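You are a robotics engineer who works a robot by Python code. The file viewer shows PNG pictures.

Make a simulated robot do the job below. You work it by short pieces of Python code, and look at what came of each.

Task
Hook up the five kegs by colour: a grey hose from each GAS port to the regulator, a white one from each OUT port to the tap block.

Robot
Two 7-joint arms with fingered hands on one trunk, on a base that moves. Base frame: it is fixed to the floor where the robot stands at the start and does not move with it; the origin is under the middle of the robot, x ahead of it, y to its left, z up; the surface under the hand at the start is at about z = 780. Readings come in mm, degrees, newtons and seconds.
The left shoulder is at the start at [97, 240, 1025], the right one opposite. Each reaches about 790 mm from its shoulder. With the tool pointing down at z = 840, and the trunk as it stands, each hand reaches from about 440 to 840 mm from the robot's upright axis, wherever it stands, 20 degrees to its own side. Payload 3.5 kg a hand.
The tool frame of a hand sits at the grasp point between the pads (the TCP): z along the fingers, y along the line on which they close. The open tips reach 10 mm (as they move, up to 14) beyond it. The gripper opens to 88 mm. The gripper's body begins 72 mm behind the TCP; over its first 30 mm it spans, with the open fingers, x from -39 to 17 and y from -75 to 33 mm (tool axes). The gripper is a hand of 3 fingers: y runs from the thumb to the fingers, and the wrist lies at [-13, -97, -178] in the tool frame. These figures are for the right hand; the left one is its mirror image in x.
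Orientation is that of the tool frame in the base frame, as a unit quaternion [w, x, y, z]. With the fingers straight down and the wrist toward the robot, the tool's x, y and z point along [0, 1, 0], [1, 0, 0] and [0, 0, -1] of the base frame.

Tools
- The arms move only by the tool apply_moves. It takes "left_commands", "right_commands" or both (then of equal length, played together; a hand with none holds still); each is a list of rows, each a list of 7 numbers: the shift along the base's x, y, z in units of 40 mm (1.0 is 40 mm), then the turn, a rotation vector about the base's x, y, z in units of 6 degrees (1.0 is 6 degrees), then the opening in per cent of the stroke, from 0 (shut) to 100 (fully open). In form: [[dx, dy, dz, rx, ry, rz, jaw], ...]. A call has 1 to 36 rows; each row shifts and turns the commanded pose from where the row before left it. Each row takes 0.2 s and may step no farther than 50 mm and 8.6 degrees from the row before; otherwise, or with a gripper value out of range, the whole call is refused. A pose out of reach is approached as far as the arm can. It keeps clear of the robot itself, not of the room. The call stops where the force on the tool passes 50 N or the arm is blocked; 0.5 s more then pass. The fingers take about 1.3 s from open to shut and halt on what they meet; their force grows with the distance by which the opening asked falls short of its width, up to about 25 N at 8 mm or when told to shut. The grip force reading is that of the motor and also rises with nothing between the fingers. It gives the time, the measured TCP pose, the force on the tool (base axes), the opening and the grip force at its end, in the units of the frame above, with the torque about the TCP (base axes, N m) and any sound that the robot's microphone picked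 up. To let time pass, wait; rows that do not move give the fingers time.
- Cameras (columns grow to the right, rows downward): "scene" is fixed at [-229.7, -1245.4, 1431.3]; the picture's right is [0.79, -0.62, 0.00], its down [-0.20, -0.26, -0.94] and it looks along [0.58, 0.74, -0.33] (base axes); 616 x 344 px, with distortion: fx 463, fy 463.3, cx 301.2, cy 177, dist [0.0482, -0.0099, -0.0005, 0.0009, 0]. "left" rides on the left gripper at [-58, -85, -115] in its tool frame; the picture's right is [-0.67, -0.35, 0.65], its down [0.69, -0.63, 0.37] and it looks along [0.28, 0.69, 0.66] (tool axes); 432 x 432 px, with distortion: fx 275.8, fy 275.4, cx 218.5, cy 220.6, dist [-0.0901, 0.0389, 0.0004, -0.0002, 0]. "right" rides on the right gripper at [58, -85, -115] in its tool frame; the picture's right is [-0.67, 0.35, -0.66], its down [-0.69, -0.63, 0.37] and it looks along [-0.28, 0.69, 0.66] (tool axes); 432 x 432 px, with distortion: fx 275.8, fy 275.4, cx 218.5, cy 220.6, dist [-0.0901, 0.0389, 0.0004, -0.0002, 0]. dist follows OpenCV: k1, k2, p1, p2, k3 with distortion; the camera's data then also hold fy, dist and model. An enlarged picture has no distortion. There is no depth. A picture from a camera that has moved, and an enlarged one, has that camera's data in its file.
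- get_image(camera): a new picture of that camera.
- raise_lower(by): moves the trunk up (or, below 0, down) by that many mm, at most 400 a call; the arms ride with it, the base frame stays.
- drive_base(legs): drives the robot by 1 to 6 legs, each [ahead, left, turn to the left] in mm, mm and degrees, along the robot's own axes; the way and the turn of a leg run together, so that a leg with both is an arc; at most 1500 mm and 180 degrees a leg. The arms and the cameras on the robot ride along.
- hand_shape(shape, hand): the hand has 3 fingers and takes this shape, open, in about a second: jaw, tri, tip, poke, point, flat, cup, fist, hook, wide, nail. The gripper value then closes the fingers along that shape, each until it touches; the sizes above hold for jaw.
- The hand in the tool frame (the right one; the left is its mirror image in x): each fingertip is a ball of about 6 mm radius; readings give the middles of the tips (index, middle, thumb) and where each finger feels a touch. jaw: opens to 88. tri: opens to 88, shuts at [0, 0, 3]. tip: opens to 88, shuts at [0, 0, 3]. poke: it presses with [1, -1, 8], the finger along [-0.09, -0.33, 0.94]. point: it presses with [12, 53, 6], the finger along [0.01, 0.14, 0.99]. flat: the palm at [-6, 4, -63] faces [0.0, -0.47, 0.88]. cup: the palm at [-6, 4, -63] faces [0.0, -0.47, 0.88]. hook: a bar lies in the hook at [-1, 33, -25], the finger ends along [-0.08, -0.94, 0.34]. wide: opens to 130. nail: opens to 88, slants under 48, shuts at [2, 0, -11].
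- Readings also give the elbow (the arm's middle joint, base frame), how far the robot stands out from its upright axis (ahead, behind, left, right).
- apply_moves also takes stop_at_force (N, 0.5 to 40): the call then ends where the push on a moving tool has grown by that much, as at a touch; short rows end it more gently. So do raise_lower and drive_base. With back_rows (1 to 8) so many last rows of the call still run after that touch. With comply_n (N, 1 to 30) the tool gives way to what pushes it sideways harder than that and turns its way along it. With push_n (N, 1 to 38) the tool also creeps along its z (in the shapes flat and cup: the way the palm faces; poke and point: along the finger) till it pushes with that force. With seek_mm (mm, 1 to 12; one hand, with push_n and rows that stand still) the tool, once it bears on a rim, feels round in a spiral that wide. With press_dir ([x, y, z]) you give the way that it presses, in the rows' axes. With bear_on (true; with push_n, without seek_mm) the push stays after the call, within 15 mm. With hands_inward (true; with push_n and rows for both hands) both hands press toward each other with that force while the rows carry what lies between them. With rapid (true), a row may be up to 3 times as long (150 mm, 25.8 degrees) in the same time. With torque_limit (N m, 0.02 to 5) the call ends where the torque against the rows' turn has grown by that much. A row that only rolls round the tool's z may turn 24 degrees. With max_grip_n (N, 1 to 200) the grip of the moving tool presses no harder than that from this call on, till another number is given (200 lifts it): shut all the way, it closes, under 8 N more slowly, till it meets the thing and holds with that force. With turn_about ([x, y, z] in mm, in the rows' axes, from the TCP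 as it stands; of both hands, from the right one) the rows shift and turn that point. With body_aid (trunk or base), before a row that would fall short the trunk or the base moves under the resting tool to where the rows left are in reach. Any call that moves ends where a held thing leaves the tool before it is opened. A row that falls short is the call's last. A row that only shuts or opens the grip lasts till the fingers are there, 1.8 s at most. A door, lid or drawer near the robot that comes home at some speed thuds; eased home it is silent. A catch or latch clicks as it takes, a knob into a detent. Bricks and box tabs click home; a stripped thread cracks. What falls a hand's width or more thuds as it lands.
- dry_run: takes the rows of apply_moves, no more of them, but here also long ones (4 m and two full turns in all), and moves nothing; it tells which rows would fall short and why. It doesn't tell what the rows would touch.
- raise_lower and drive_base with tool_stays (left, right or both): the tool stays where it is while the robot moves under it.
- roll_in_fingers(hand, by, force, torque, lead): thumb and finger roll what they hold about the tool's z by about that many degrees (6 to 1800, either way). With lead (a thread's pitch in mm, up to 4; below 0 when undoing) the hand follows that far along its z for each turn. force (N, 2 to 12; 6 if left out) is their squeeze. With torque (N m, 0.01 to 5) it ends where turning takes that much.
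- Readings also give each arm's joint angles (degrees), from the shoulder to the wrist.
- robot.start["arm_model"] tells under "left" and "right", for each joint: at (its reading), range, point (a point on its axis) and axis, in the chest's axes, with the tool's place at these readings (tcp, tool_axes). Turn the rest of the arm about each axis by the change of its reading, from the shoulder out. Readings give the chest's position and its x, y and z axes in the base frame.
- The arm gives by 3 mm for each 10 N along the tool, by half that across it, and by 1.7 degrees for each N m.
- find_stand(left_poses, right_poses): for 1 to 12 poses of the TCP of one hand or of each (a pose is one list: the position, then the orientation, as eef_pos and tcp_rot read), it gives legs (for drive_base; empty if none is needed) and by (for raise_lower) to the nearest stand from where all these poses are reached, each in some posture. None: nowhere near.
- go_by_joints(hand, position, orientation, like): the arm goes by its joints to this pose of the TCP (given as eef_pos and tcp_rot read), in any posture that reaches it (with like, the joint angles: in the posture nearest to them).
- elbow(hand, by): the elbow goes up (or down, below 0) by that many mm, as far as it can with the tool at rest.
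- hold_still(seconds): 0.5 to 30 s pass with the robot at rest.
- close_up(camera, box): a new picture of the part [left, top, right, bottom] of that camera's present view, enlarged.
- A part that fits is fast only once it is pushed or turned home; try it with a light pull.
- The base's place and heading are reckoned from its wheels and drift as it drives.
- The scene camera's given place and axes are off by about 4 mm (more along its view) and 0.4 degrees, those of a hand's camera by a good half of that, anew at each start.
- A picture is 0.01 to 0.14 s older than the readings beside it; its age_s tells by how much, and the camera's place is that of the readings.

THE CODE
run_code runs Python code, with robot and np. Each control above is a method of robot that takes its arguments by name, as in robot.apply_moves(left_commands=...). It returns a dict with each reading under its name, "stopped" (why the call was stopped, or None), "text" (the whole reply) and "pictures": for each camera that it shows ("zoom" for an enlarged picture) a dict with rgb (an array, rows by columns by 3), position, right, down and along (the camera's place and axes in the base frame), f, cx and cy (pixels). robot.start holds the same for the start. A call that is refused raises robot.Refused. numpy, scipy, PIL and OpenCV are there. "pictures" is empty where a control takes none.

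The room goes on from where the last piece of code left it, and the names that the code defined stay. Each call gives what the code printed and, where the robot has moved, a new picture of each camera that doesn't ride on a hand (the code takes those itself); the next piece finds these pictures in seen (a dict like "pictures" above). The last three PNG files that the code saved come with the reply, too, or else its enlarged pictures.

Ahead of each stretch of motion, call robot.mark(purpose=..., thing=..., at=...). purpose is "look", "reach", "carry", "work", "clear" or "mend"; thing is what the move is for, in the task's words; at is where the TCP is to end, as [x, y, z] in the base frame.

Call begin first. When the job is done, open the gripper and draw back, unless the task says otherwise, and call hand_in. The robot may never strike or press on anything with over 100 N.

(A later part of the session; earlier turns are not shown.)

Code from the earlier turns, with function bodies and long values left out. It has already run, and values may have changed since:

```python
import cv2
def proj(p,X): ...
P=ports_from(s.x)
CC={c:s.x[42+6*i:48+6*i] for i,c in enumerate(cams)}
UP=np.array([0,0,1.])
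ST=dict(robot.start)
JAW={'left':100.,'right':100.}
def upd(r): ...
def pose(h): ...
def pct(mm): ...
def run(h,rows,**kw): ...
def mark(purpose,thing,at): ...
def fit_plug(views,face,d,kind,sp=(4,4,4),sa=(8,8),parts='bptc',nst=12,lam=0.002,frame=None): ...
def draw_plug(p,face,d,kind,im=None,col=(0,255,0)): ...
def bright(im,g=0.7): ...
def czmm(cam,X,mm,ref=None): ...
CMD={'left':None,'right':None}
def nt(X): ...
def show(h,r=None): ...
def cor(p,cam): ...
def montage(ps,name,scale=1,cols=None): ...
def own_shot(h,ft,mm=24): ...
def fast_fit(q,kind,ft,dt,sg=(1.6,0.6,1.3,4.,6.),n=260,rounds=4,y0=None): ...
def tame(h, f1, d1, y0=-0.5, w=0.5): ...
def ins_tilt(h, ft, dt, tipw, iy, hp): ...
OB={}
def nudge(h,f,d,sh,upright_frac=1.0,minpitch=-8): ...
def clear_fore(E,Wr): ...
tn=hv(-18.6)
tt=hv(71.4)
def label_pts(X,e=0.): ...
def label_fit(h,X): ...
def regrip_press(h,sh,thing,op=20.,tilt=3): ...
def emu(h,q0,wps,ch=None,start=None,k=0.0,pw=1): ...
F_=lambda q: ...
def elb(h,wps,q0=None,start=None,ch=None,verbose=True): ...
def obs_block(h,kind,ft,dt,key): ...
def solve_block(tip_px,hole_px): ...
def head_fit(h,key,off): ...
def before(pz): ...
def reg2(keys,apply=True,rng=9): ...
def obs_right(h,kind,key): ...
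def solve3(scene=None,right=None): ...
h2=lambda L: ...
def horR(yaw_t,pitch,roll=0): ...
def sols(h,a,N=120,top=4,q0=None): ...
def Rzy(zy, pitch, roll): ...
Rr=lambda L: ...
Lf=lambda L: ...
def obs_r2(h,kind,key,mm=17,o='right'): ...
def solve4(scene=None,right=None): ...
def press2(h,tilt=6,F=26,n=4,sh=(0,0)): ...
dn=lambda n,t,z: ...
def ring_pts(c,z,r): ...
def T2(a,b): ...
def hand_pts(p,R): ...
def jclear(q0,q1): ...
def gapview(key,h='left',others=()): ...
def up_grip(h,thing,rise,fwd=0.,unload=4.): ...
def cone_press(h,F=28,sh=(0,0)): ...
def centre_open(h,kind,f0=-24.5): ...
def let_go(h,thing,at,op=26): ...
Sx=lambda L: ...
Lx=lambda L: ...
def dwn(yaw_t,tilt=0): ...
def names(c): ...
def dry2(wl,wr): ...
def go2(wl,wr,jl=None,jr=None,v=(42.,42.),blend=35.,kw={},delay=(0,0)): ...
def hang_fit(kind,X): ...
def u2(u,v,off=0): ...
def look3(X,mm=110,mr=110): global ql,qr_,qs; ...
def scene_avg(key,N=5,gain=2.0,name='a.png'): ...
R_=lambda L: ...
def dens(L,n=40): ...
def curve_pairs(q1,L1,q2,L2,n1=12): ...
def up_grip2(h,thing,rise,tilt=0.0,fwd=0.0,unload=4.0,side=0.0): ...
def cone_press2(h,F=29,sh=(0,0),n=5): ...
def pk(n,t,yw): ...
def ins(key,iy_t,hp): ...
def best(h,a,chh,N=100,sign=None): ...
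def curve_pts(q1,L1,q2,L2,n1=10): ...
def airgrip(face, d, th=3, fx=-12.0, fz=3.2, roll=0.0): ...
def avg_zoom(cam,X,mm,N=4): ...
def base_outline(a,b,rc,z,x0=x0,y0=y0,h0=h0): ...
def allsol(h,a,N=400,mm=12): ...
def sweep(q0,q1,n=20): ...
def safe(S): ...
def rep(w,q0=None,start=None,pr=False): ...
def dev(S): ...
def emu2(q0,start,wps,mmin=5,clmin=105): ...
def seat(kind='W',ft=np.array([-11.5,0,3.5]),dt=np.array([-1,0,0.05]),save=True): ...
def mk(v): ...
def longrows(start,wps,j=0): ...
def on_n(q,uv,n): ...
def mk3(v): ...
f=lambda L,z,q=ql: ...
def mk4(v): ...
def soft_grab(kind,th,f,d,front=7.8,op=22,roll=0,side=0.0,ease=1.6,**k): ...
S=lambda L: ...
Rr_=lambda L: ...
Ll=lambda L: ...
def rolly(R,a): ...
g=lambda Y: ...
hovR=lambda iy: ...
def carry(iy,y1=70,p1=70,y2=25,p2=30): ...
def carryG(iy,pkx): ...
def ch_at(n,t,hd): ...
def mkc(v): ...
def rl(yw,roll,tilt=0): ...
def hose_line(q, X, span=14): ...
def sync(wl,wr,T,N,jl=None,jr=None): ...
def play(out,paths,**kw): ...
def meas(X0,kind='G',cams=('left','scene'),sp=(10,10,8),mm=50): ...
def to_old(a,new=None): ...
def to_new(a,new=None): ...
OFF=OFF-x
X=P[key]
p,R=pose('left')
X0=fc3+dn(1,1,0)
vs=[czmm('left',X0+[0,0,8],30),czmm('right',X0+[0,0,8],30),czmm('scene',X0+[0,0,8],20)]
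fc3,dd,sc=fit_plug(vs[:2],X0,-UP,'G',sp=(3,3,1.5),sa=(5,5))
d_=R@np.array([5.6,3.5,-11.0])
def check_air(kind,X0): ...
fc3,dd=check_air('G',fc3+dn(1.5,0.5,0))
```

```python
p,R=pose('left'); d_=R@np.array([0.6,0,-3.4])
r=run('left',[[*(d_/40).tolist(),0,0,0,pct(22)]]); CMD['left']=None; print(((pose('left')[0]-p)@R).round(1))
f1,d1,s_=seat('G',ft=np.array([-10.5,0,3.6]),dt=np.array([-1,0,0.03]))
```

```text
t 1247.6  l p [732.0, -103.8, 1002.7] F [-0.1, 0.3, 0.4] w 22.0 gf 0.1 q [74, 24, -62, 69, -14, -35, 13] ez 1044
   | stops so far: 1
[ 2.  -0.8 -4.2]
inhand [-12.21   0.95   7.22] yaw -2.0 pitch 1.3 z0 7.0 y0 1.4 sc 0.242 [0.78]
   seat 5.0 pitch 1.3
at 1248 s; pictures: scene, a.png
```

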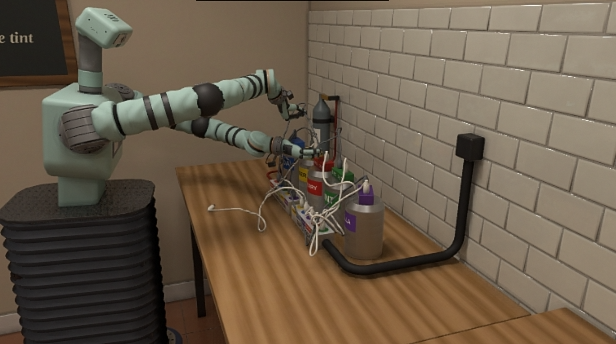

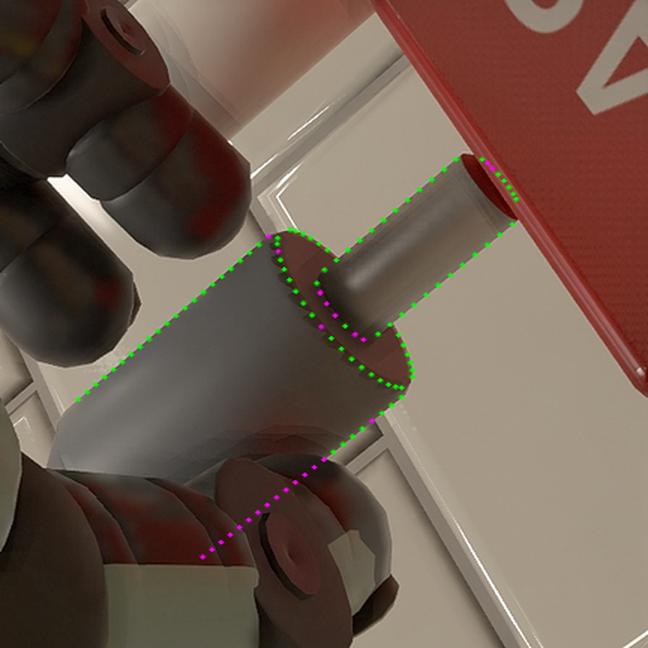

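```python
import inspect
print(pose('left')); print(pose('right'))
print(P)
```

```text
(array([ 732. , -103.8, 1002.7]), array([[ 0.04, -0.27,  0.96],
       [ 0.  , -0.96, -0.27],
       [ 1.  ,  0.01, -0.04]]))
(array([ 757.3,   -3.2, 1113.7]), array([[-0.14, -0.09,  0.99],
       [-0.92,  0.38, -0.09],
       [-0.37, -0.92, -0.14]]))
{'Rcherry': array([729.91, 121.58, 830.8 ]), 'Rsoda': array([715.25,  78.  , 830.8 ]), 'Rmint': array([700.59,  34.42, 830.8 ]), 'Rginger': array([685.92,  -9.17, 830.8 ]), 'Rvanilla': array([671.26, -52.75, 830.8 ]), 'Tginger': array([ 643.81, -134.19,  830.8 ]), 'Tsoda': array([ 629.17, -177.74,  830.8 ]), 'Tvanilla': array([ 614.53, -221.29,  830.8 ]), 'Tcherry': array([ 599.88, -264.83,  830.8 ]), 'Tmint': array([ 585.24, -308.38,  830.8 ]), 'Gsoda': array([841.33, 166.43, 974.58]), 'Osoda': array([826.59, 122.85, 974.58]), 'Gginger': array([805.62,  13.57, 974.58]), 'Oginger': array([789.32, -29.41, 974.58]), 'Gcherry': array([ 750.5 , -106.64,  974.58]), 'Ocherry': array([ 735.83, -150.09,  974.58]), 'Gmint': array([ 723.45, -228.71,  974.58]), 'Omint': array([ 708.29, -271.73,  974.58]), 'Gvanilla': array([ 660.12, -399.98,  974.58]), 'Ovanilla': array([ 627.86, -432.77,  974.58])}
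at 1248 s; pictures: none, as the robot has not moved
```

```python
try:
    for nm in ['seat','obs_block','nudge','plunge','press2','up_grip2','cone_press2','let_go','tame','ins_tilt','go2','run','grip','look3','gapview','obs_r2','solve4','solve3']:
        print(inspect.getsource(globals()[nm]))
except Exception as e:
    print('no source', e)
r=robot.get_image(camera='scene')
from PIL import Image
Image.fromarray(r['pictures']['scene']['rgb']).resize((1232,688)).save('s.png')
print(seat('G'))
```

```text
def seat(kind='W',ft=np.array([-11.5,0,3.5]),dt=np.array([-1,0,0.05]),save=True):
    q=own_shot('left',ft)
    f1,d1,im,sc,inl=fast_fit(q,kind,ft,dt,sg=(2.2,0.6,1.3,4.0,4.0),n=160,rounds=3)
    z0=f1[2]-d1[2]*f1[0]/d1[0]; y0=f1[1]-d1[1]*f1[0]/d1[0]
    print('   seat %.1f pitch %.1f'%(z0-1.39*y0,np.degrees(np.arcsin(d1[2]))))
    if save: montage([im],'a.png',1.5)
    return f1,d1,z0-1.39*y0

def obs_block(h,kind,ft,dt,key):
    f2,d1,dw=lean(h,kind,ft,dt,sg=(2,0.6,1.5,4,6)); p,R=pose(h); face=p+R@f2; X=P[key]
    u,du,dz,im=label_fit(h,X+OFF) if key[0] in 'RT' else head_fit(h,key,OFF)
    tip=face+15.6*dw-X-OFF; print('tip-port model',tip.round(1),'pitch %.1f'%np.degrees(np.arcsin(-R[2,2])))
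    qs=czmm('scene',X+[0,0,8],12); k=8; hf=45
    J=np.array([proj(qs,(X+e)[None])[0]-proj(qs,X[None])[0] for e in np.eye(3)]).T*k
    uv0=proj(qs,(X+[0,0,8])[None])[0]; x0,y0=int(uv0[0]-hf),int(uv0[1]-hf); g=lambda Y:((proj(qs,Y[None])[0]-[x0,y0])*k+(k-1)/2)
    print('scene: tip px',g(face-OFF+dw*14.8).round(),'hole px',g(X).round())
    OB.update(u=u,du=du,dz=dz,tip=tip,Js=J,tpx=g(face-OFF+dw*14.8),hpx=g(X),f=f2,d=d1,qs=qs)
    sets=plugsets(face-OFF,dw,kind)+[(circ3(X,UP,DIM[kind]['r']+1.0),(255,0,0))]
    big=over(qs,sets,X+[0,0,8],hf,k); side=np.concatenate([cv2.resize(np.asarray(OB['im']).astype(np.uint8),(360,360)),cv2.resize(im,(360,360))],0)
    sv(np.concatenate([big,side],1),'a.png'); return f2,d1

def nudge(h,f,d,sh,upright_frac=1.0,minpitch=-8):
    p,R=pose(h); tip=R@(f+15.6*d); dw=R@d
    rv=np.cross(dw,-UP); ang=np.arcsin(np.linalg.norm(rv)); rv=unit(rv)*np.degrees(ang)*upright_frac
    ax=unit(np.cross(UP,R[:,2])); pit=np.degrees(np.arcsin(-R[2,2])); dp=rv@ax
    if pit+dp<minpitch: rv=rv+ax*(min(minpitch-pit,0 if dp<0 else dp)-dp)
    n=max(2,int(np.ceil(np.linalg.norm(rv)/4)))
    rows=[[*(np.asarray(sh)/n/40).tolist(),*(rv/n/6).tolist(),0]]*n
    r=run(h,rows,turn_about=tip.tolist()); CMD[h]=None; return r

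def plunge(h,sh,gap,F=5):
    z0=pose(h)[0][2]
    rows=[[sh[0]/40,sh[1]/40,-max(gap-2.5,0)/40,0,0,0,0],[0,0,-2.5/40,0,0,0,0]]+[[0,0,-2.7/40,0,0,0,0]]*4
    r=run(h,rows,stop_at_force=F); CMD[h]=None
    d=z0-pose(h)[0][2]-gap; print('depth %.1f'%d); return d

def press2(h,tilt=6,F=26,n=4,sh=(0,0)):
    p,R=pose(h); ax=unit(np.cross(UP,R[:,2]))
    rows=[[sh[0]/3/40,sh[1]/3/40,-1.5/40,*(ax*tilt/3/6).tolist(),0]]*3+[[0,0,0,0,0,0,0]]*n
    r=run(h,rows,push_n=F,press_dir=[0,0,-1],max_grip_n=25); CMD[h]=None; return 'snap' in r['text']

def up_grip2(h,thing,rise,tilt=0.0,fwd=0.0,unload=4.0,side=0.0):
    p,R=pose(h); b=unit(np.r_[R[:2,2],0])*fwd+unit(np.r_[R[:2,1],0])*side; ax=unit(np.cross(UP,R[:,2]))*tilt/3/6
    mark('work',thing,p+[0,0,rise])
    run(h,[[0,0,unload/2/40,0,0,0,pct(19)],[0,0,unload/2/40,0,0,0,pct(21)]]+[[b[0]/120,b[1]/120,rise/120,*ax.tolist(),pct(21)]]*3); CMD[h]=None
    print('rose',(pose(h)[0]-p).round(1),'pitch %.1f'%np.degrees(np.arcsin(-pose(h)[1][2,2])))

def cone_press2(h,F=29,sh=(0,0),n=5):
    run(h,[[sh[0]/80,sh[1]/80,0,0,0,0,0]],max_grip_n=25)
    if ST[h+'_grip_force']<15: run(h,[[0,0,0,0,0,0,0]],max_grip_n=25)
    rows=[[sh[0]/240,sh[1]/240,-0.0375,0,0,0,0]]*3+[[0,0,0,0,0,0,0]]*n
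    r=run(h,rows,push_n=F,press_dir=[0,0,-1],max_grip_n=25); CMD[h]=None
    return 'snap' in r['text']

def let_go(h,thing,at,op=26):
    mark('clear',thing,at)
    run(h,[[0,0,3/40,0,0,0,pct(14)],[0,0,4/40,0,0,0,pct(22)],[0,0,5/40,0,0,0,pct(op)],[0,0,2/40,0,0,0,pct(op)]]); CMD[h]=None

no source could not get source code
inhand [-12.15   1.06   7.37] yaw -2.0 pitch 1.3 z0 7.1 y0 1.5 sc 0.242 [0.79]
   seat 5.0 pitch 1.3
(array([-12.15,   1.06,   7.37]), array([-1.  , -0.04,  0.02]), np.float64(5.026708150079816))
at 1248 s; pictures: s.png, a.png
```

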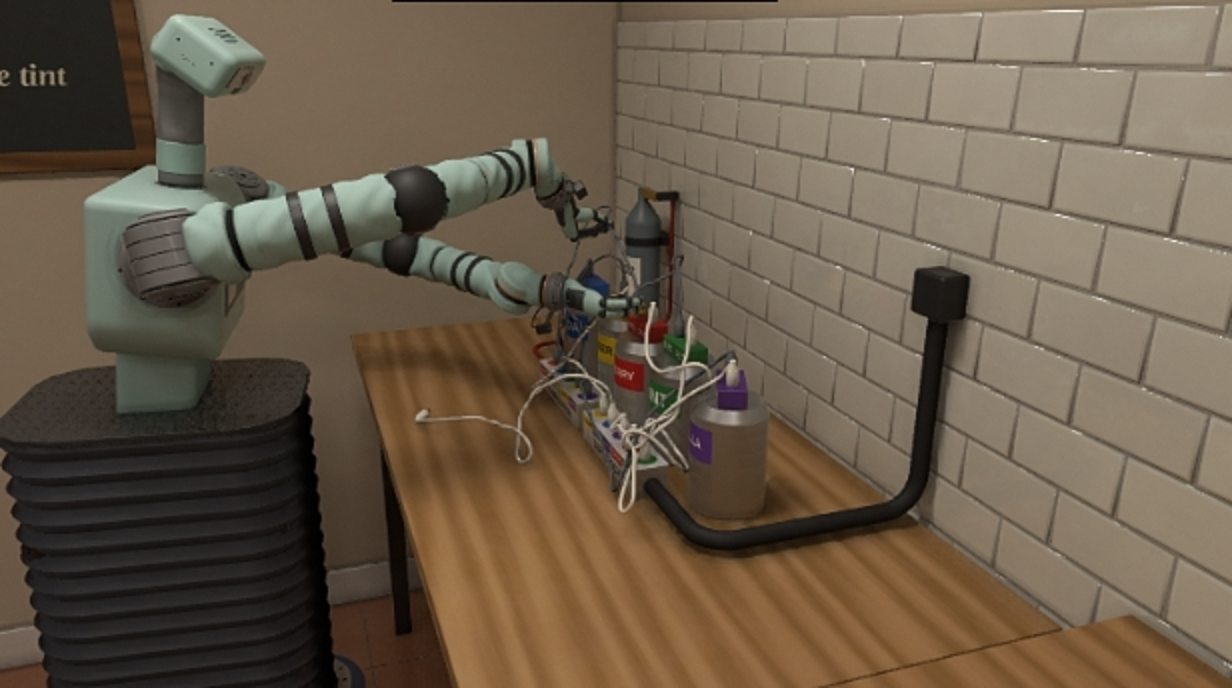

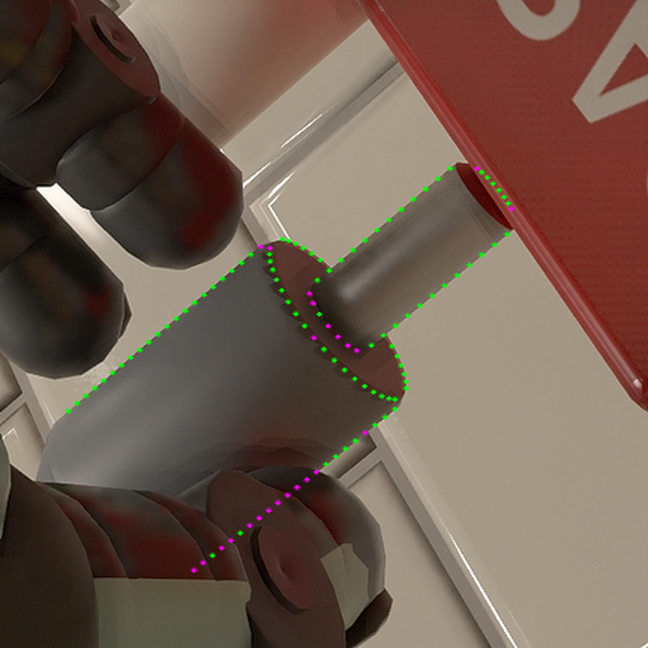

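```python
p,R=pose('left')
X0=p+R@np.array([-12,0.5,6])
fc3,dd=check_air('G',X0)
print(nt(fc3), fc3-P['Gcherry'])
look3(X0+[0,0,40],90,60)
fc3,dd=check_air('G',fc3)
```

```text
in tool [-13.3   2.4   5.9] [-0.99 -0.03  0.11] 0.41 [[-4.8, 15.7, 3.5], [8.6, 17.0, 2.6], [0.2, -14.2, 2.1]]
inhand [-12.22   0.93   7.2 ] yaw -2.0 pitch 1.3 z0 6.9 y0 1.4 sc 0.246 [0.8]
   seat 5.0 pitch 1.3
[732.36 132.77 989.2 ] [-14.05  -1.12  14.63]
in tool [-12.5   2.4   5.1] [-1.   -0.04 -0.03] 0.41 [[-4.8, 15.7, 3.5], [8.6, 17.0, 2.6], [0.2, -14.2, 2.1]]
inhand [-12.17   1.05   7.35] yaw -2.1 pitch 1.2 z0 7.1 y0 1.5 sc 0.243 [0.78]
   seat 5.0 pitch 1.2
at 1248 s; pictures: b.png, a.png
```

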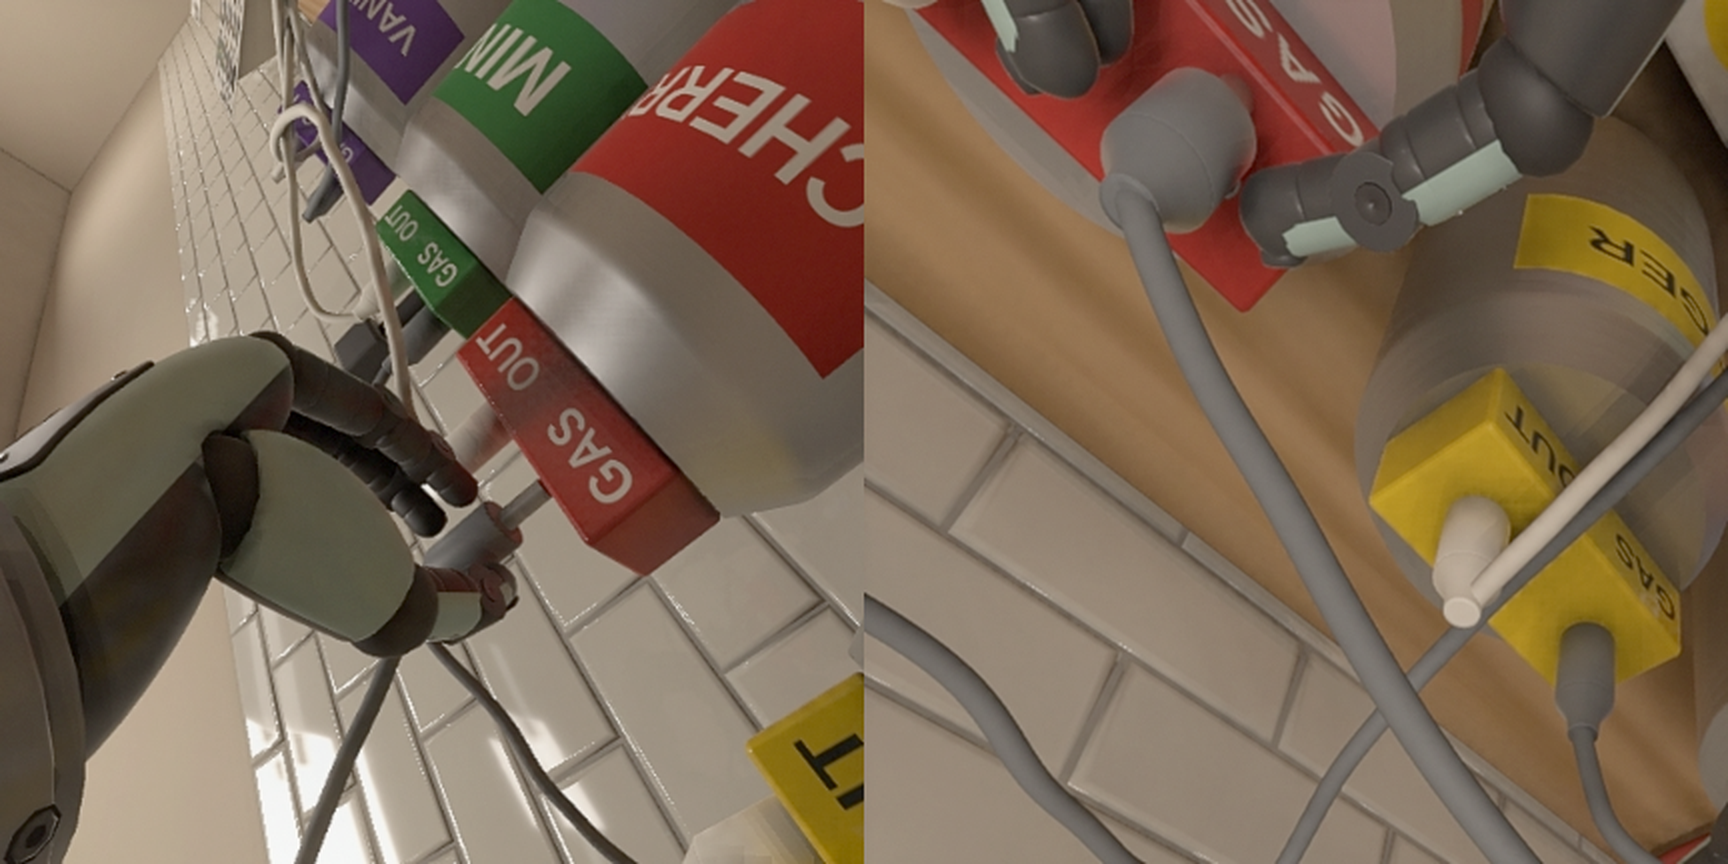

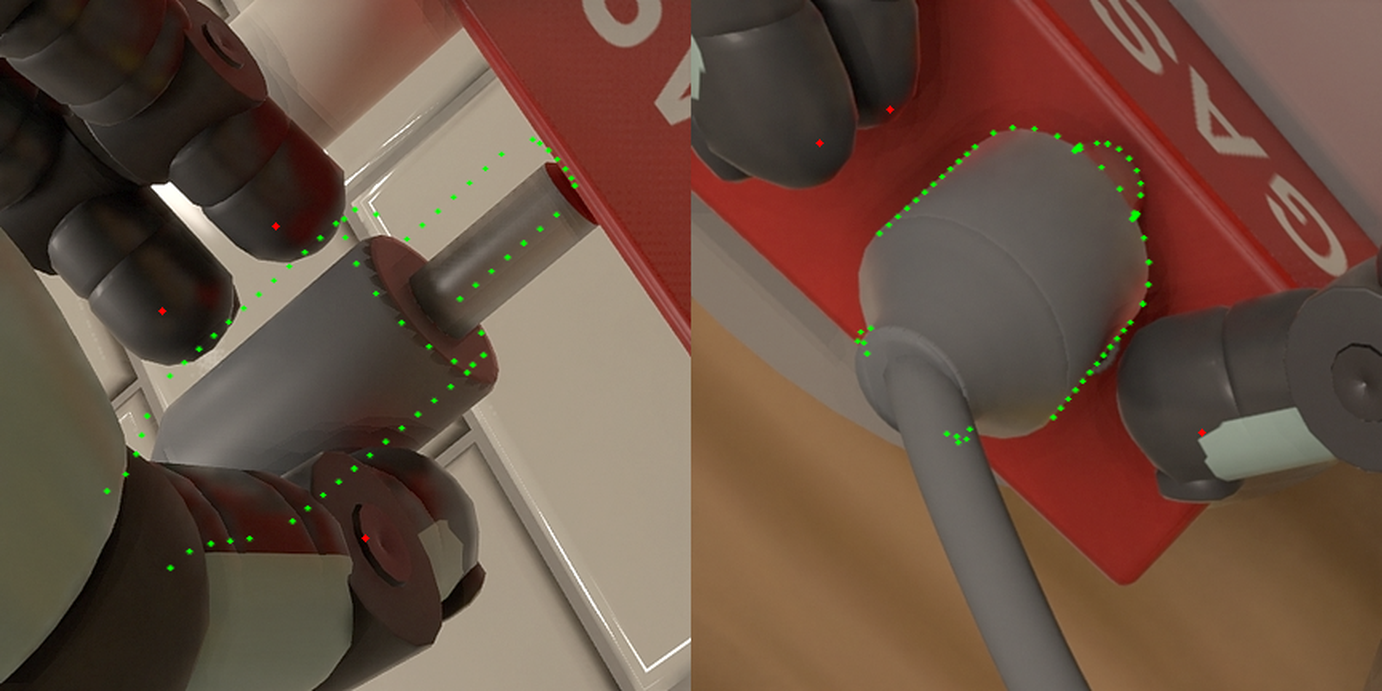

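```python
p,R=pose('left')
sh=R@np.array([-1.5,0,1.1])
mark('mend','grey cherry plug',p+sh)
run('left',[[*(sh/40).tolist(),0,0,0,JAW['left']]]); CMD['left']=None
print((pose('left')[0]-p)@R)
f1,d1,s=seat('G',ft=np.array([-10.7,0,4.2]))
```

```text
t 1248.3  l p [733.6, -105.3, 998.7] F [-0.3, 0.1, 0.3] w 20.9 gf 0.1 q [74, 24, -62, 69, -15, -34, 13] ez 1044
   | stops so far: 1
[-3.93  0.95  2.11]
inhand [-8.24  0.9   3.15] yaw -2.0 pitch 1.1 z0 3.0 y0 1.2 sc 0.236 [0.73]
   seat 1.3 pitch 1.1
at 1248 s; pictures: scene, a.png
```

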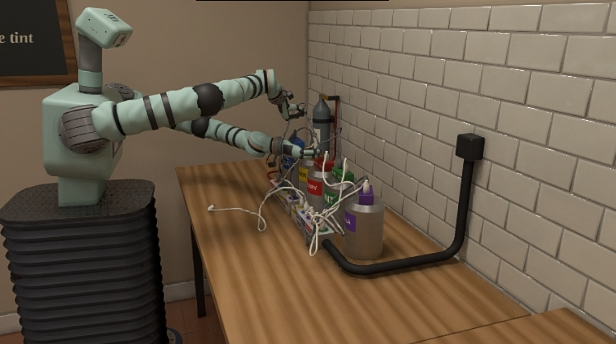

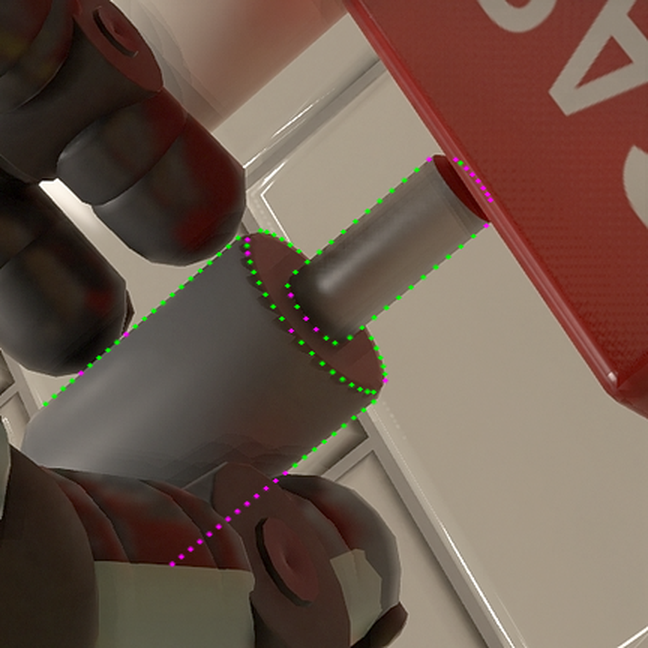

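```python
p,R=pose('left'); print(p,R.round(3))
fc4,dd=check_air('G',fc3)
print(fc4-fc3)
```

```text
[ 733.6 -105.3  998.7] [[ 0.04 -0.27  0.96]
 [ 0.   -0.96 -0.27]
 [ 1.    0.01 -0.04]]
in tool [-8.7  1.3  3. ] [-1.   -0.05 -0.01] 0.46 [[-5.6, 16.4, 3.1], [8.6, 17.0, 2.6], [0.2, -17.3, 3.6]]
inhand [-7.98  1.34  3.75] yaw -2.1 pitch 1.0 z0 3.6 y0 1.6 sc 0.232 [0.74]
   seat 1.3 pitch 1.0
[ 0.08  0.09 -0.05]
at 1248 s; pictures: a.png
```

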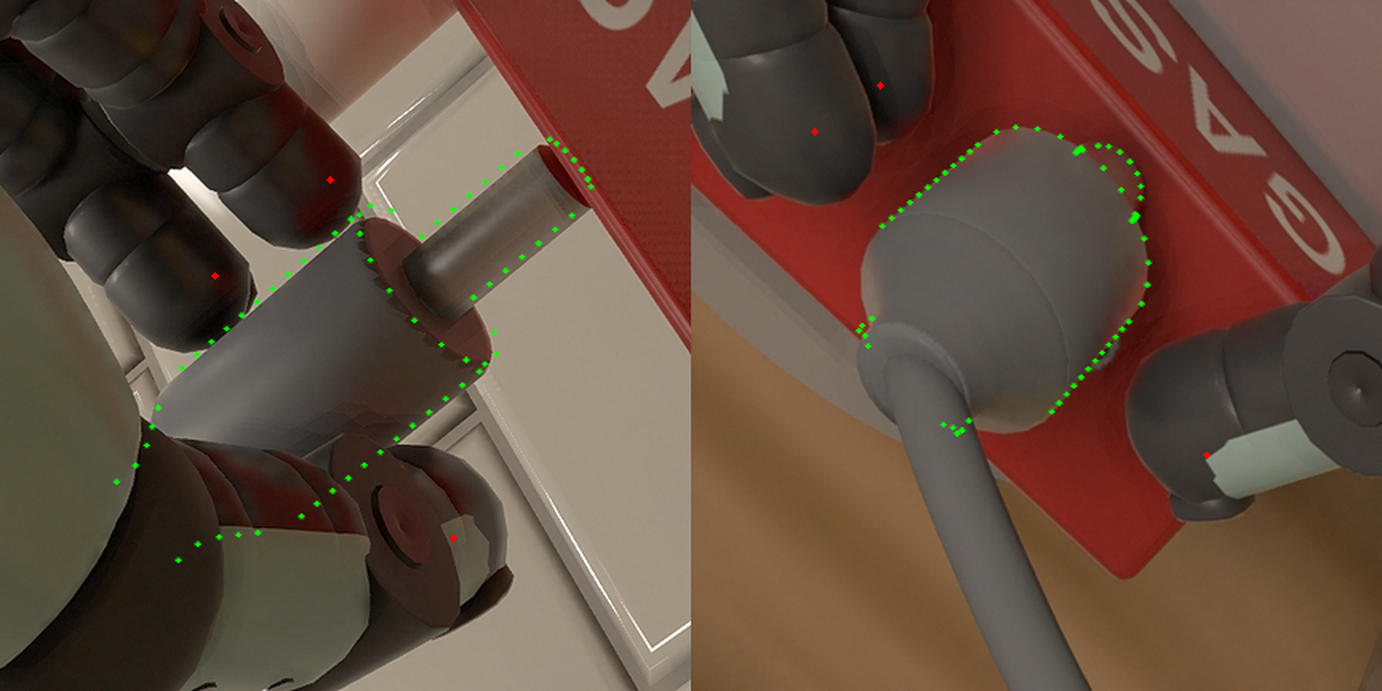

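```python
p,R=pose('left')
sh=R@np.array([2.2,0.3,-0.4])
run('left',[[*(sh/40).tolist(),0,0,0,JAW['left']],[0,0,0,0,0,0,JAW['left']]]); CMD['left']=None
print((pose('left')[0]-p)@R)
fc4,dd=check_air('G',fc3)
```

```text
t 1248.9  l p [732.8, -105.3, 1002.5] F [0.2, -0.4, 0.5] w 20.9 gf 0.0 q [74, 24, -62, 69, -14, -35, 13] ez 1048
   | stops so far: 1
[ 3.76  0.27 -0.92]
in tool [-12.3   1.2   4. ] [-1.   -0.05 -0.04] 0.43 [[-5.6, 16.4, 3.1], [8.6, 17.0, 2.6], [0.2, -17.3, 3.6]]
inhand [-12.     0.13   5.87] yaw -2.1 pitch 1.2 z0 5.6 y0 0.6 sc 0.249 [0.82]
   seat 4.8 pitch 1.2
at 1249 s; pictures: scene, a.png
```

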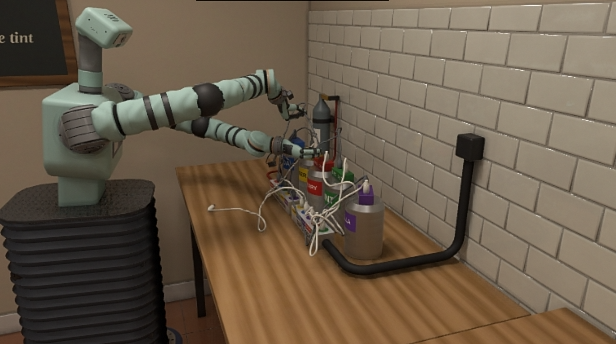

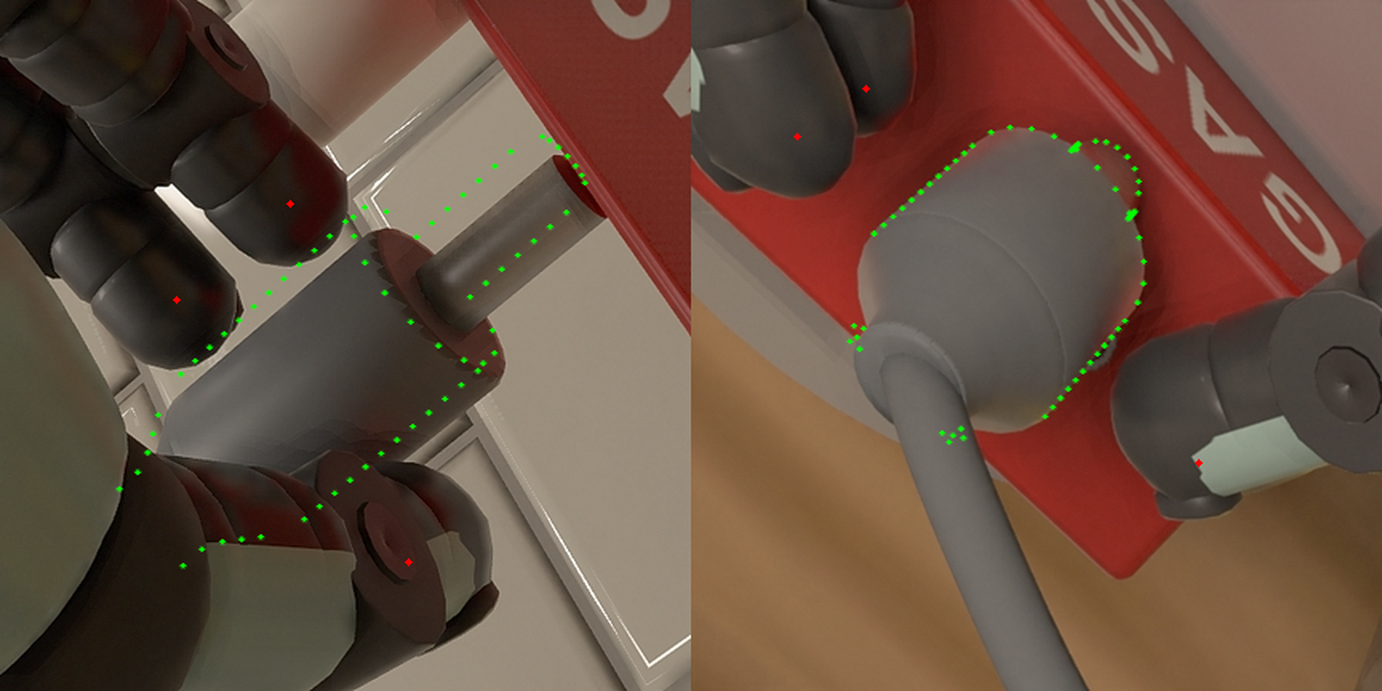

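```python
p,R=pose('left')
q=robot.get_image(camera='left')
pc=q['pictures']['left']
print(((np.array(pc['position'])-p)@R).round(2), (np.array(pc['along'])@R).round(3))
print([k for k in q.keys()])
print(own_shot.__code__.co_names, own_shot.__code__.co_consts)
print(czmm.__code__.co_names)
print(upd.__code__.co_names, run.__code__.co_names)
```

```text
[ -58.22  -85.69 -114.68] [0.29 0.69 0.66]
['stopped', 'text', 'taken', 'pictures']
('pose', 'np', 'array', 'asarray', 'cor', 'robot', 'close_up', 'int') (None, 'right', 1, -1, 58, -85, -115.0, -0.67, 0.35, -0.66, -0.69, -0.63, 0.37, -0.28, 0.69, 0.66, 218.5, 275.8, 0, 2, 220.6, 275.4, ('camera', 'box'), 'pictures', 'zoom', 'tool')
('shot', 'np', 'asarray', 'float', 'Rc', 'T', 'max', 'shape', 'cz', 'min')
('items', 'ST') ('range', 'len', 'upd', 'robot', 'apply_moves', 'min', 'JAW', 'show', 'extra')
at 1249 s; pictures: none, as the robot has not moved
```

```python
q=own_shot('left',np.array([-11,0,4.]))
print({k:(np.round(v,3) if k!='rgb' and not isinstance(v,(str,dict,type(None))) else None) for k,v in q.items()})
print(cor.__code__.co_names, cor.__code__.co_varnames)
import dis
print(CC)
r=robot.hold_still(seconds=0.5); upd(r); show('left'); print(ST['left_fingertips'])
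q=own_shot('left',np.array([-11,0,4.])); print(np.round(q['position'],2))
f1,d1,s=seat('G',ft=np.array([-11,0,4.2]))
```

```text
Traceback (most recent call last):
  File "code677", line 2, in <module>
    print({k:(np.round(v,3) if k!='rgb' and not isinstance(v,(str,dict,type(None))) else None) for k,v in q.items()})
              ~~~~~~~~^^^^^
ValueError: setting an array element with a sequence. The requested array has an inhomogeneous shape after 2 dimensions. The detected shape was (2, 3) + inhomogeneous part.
at 1249 s; pictures: 3875_zoom.png
```

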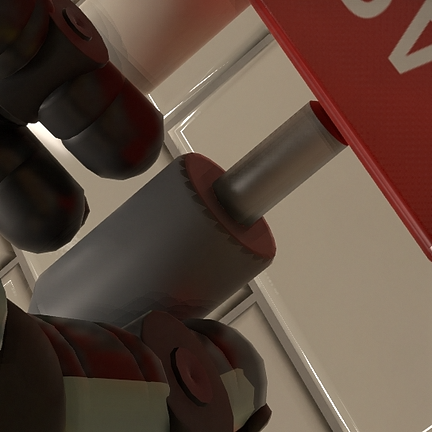

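```python
for k,v in q.items():
    if k!='rgb': print(k, v if k!='tool' else (np.round(v[0],2),np.round(v[1],3)))
p,R=pose('left'); print((np.array(q['position'])-p)@R)
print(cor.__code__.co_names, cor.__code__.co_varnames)
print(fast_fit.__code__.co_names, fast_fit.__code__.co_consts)
```

```text
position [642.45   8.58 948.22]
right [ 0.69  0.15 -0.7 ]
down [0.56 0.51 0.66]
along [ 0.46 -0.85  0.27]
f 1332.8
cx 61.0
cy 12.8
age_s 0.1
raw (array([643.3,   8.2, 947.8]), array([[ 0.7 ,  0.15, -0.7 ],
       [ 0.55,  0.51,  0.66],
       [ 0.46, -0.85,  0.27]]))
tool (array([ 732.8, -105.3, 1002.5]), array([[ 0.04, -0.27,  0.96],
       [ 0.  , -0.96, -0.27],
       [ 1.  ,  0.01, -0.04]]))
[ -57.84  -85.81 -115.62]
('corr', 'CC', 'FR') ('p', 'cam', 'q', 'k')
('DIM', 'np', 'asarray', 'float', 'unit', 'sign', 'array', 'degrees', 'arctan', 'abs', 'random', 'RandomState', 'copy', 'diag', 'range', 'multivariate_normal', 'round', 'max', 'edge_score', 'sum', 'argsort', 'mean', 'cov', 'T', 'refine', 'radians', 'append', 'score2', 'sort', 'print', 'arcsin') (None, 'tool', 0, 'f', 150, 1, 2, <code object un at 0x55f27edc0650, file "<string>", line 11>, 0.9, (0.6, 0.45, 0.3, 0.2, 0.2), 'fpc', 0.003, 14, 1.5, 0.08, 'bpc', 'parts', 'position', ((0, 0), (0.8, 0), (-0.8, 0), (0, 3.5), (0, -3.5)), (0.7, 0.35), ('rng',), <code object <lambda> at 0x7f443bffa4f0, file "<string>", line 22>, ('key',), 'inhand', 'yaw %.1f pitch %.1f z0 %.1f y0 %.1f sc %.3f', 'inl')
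at 1249 s; pictures: none, as the robot has not moved
```

```python
mark('reach','grey cherry plug',pose('left')[0])
run('left',[[0]*7,[0]*7],max_grip_n=6); CMD['left']=None
print(ST['left_fingertips'])
f1,d1,s=seat('G',ft=np.array([-11.5,-0.3,3.8]))
```

```text
t 1250.1  l p [732.9, -105.2, 1002.3] F [0.3, -0.4, 0.3] w 8.9 gf 6.1 q [74, 24, -62, 69, -14, -35, 13] ez 1048
   | left_touch: [[-5.2, 7.8, 2.9], [9.7, 7.6, 3.0], [0.5, -6.9, 4.9]]
   | stops so far: 1
[[-4.9, 10.6, 4.7], [9.1, 11.8, 3.5], [-0.1, -10.9, 3.0]]
inhand [-11.65   1.36   5.68] yaw -0.4 pitch -0.0 z0 5.7 y0 1.4 sc 0.245 [0.81]
   seat 3.7 pitch -0.0
at 1250 s; pictures: scene, a.png
```

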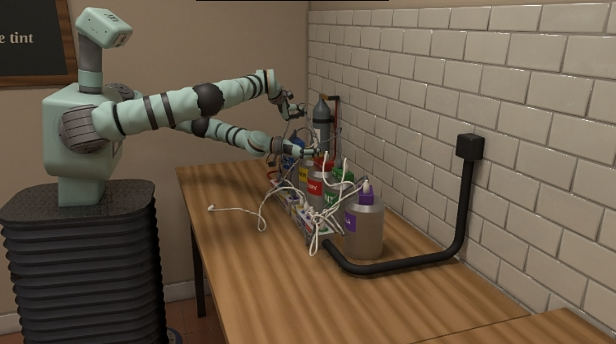

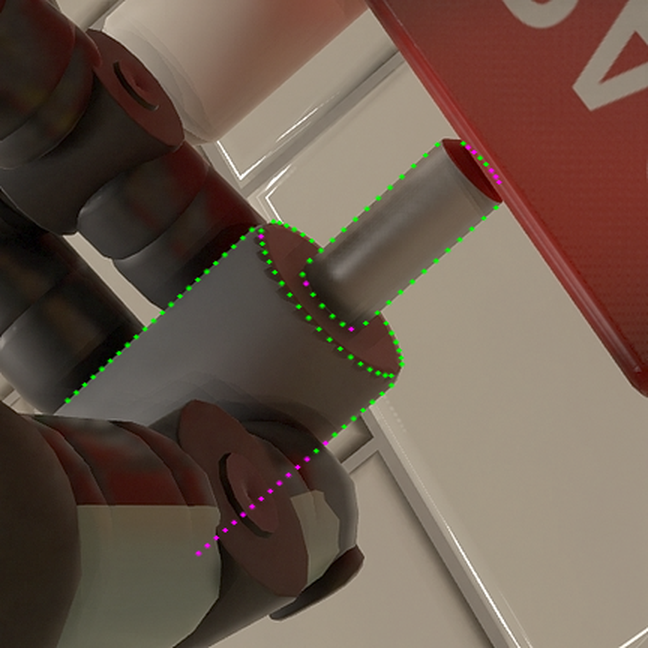

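```python
key='Gcherry'; X=P[key]
FT=tame('left',f1,d1); DT=d1; print(FT)
hov,tau=ins_tilt('left',FT,DT,P[key]+OFF+[0,0,8],3-18.6,2)
p,R=pose('left'); print(hov[0]-p, tau)
pr,Rr=pose('right')
mark('carry','grey cherry plug',hov[0])
go2([(p+[0,0,7],R),hov],[(pr+[0,0,4],Rr),(pr+13*tn+3*tt+[0,0,4],Rr)],v=(12.,12.),blend=5)
f2,d1=obs_block('left','G',FT,DT,key); obs_r2('left','G',key)
```

```text
[-12.17   0.39   4.33]
[16.12  0.16  8.03] 2.033362363840252
t 1251.1  l p [748.9, -105.7, 1012.1] F [-0.2, -0.7, -0.4] w 8.8 gf 6.2 q [76, 24, -63, 66, -14, -31, 12] ez 1056
t 1251.1  r p [770.7, -3.0, 1116.8] F [1.1, 0.5, 0.2] w 0.2 gf 13.2 q [109, 20, -78, 48, 103, -54, -120] ez 1214
   | left_touch: [[-6.5, 9.1, 3.3], [10.6, 7.7, 2.5], [0.0, -6.4, 2.8]]
   | stops so far: 1
rows 2
inhand [-12.22   0.26   5.21] yaw -0.6 pitch -1.5 z0 5.5 y0 0.4 sc 0.243 [0.76]
dir [-0.061, 0.023, -0.998]
head: left 1.2 (0.30) right -0.2 (0.39) -> 0.8 dz 0.8
tip-port model [-0.2  0.1  9.5] pitch 2.3
scene: tip px [366. 335.] hole px [365. 475.]
right: tip px [355. 411.] hole px [404. 350.]
at 1251 s; pictures: scene, a.png, b.png
```

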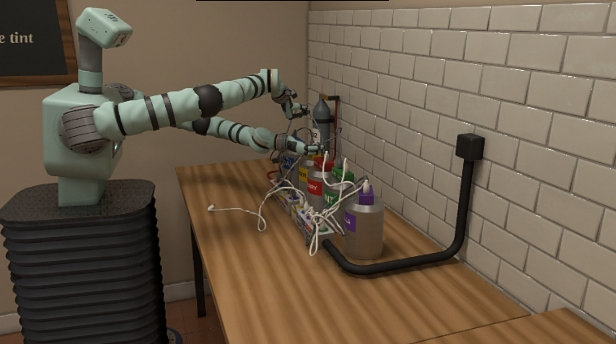

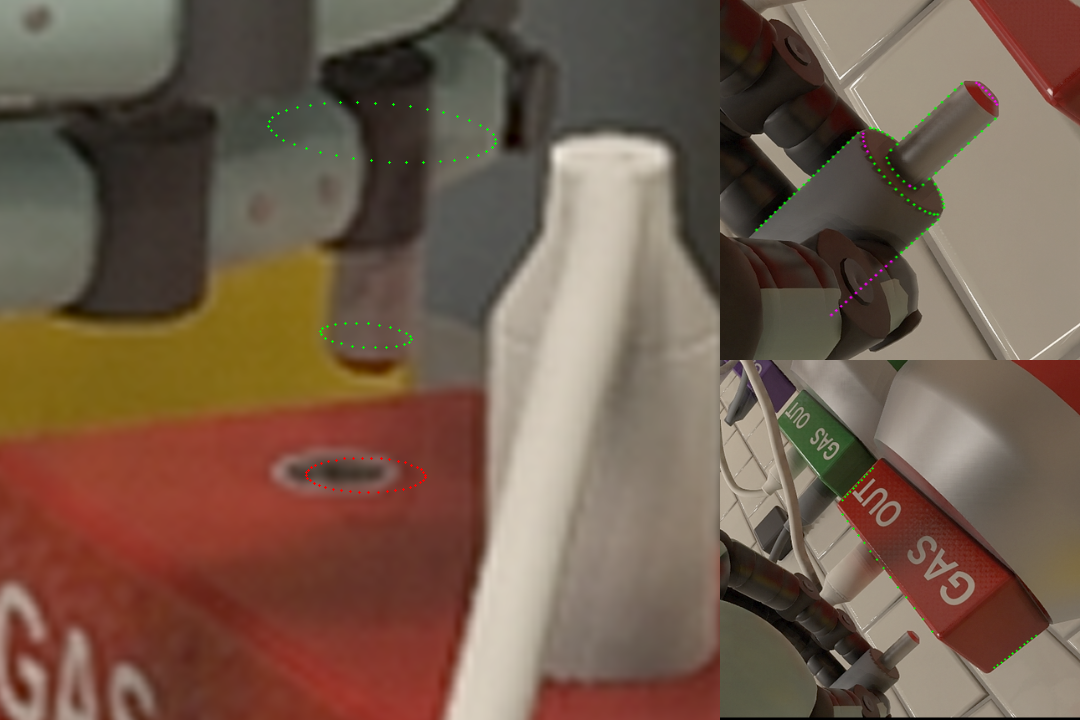

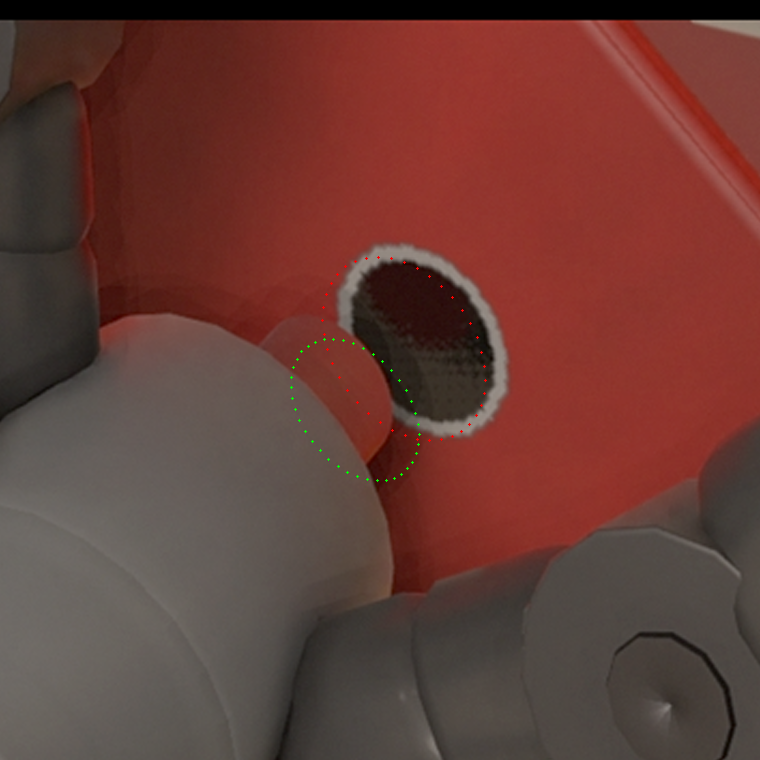

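```python
f1,d1,s=seat('G',ft=f2,dt=d1,save=False)
x,e=solve4(scene=((368,352),(337,472)),right=((328,388),(423,340)))
x2,e2=solve4(right=((328,388),(423,340)))
x3,e3=solve4(scene=((368,352),(337,472)))
print(e@tn,e@tt)
```

```text
inhand [-12.28   0.16   5.07] yaw -0.6 pitch -1.5 z0 5.4 y0 0.3 sc 0.244 [0.74]
   seat 5.0 pitch -1.5
resid [ 0.9 -2.4 -0.9] fit err [ 0.1 -0.1  0.1 -0.2  0.1 -0.3] tip-hole [ 0.7 -2.3  8.6]
resid [ 1.  -2.4 -0.8] fit err [ 0.1  0.  -0.  -0.2] tip-hole [ 0.8 -2.3  8.7]
resid [ 0.8 -2.4 -0.9] fit err [-0.  -0.1  0.  -0.1] tip-hole [ 0.7 -2.3  8.5]
1.4358266140151208 -1.935206742191337
at 1251 s; pictures: 3889_zoom.png
```

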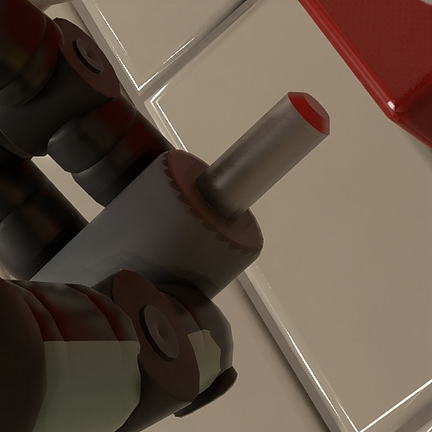

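```python
nudge('left',f2,d1,[-e[0],-e[1],-2.6],upright_frac=0.8,minpitch=-1.5)
OFF=OFF-x
r=robot.hold_still(seconds=0.5); upd(r); show('left')
f2,d1=obs_block('left','G',f2,d1,key); obs_r2('left','G',key)
```

```text
t 1252.0  l p [747.5, -102.8, 1007.1] F [-0.4, -0.4, -0.7] w 8.8 gf 5.9 q [73, 23, -60, 66, -23, -31, 14] ez 1040
   | left_touch: [[-5.8, 8.3, 3.1], [10.2, 7.6, 3.2], [-0.3, -7.2, 3.3]]
   | stops so far: 1
t 1252.5  l p [746.6, -102.8, 1006.9] F [0.3, -0.9, -0.8] w 8.8 gf 6.2 q [73, 23, -60, 66, -23, -31, 14] ez 1036
inhand [-13.14   0.61   6.07] yaw 0.3 pitch -0.9 z0 6.3 y0 0.5 sc 0.241 [0.78]
dir [-0.006, -0.017, -1.0]
head: left -1.0 (0.30) right 0.0 (0.39) -> -0.7 dz -2.8
tip-port model [ 0.6 -0.8  2.6] pitch -0.8
scene: tip px [379. 429.] hole px [365. 475.]
right: tip px [370. 371.] hole px [404. 350.]
at 1253 s; pictures: scene, a.png, b.png
```

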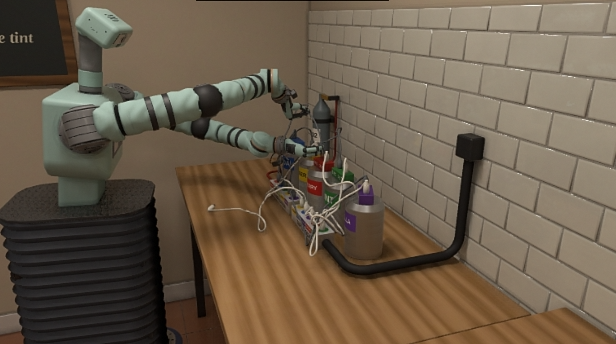

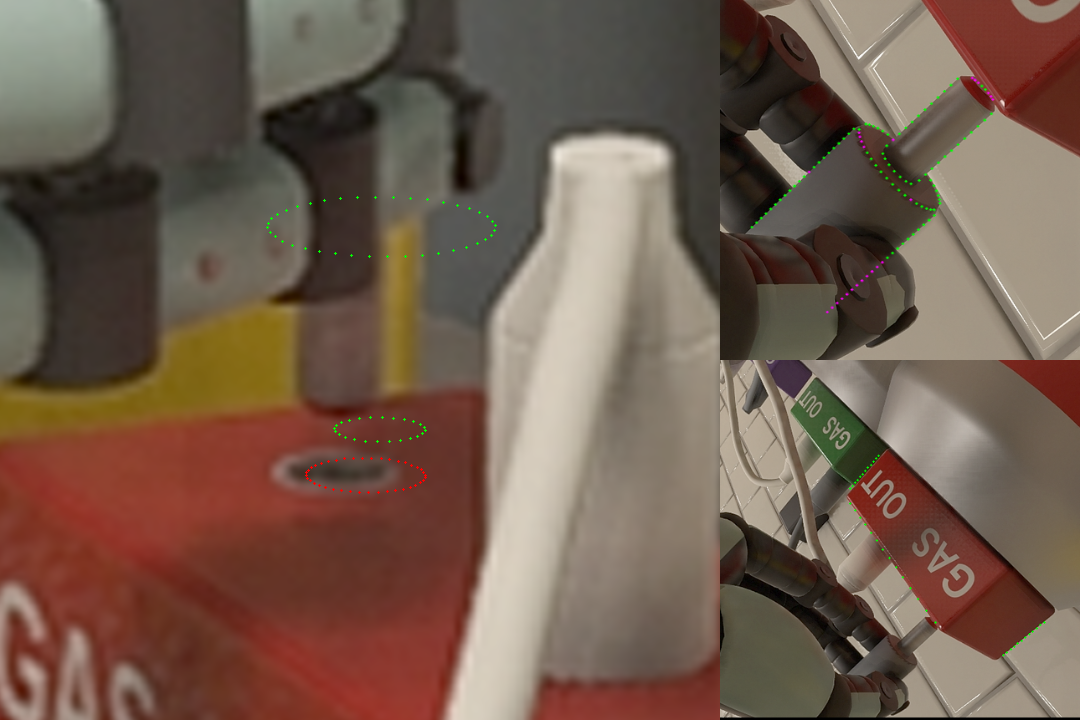

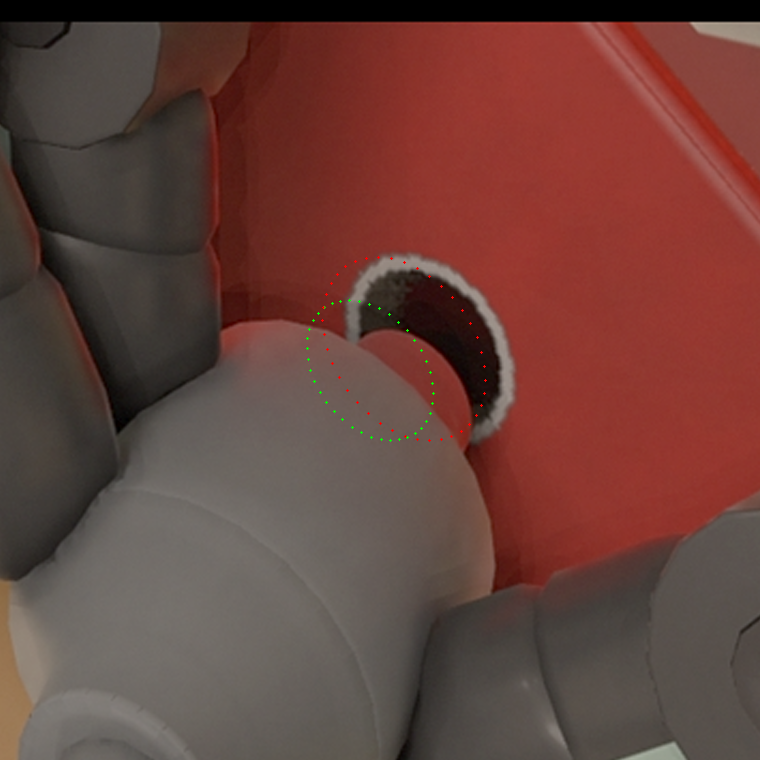

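```python
x,e=solve4(scene=((339,392),(337,472)),right=((412,401),(430,350)))
# direct, from the two outside views only
A=np.vstack([OB['Js']/12,OB['Jr']/12]); y=np.r_[(np.array([339,392])-[337,472])/12,(np.array([412,401])-[430,350])/2/12]
ed=np.linalg.lstsq(A,y,rcond=None)[0]+[0,0,-0.8]; print(ed,(A@(ed+[0,0,.8])-y).round(2))
```

```text
resid [-0.1  1.3  2.5] fit err [ 0.  -0.3 -0.1 -0.3 -0.1 -0. ] tip-hole [0.5 0.5 5.1]
[0.58 0.62 4.83] [-0.01  0.01 -0.02  0.01]
at 1253 s; pictures: none, as the robot has not moved
```

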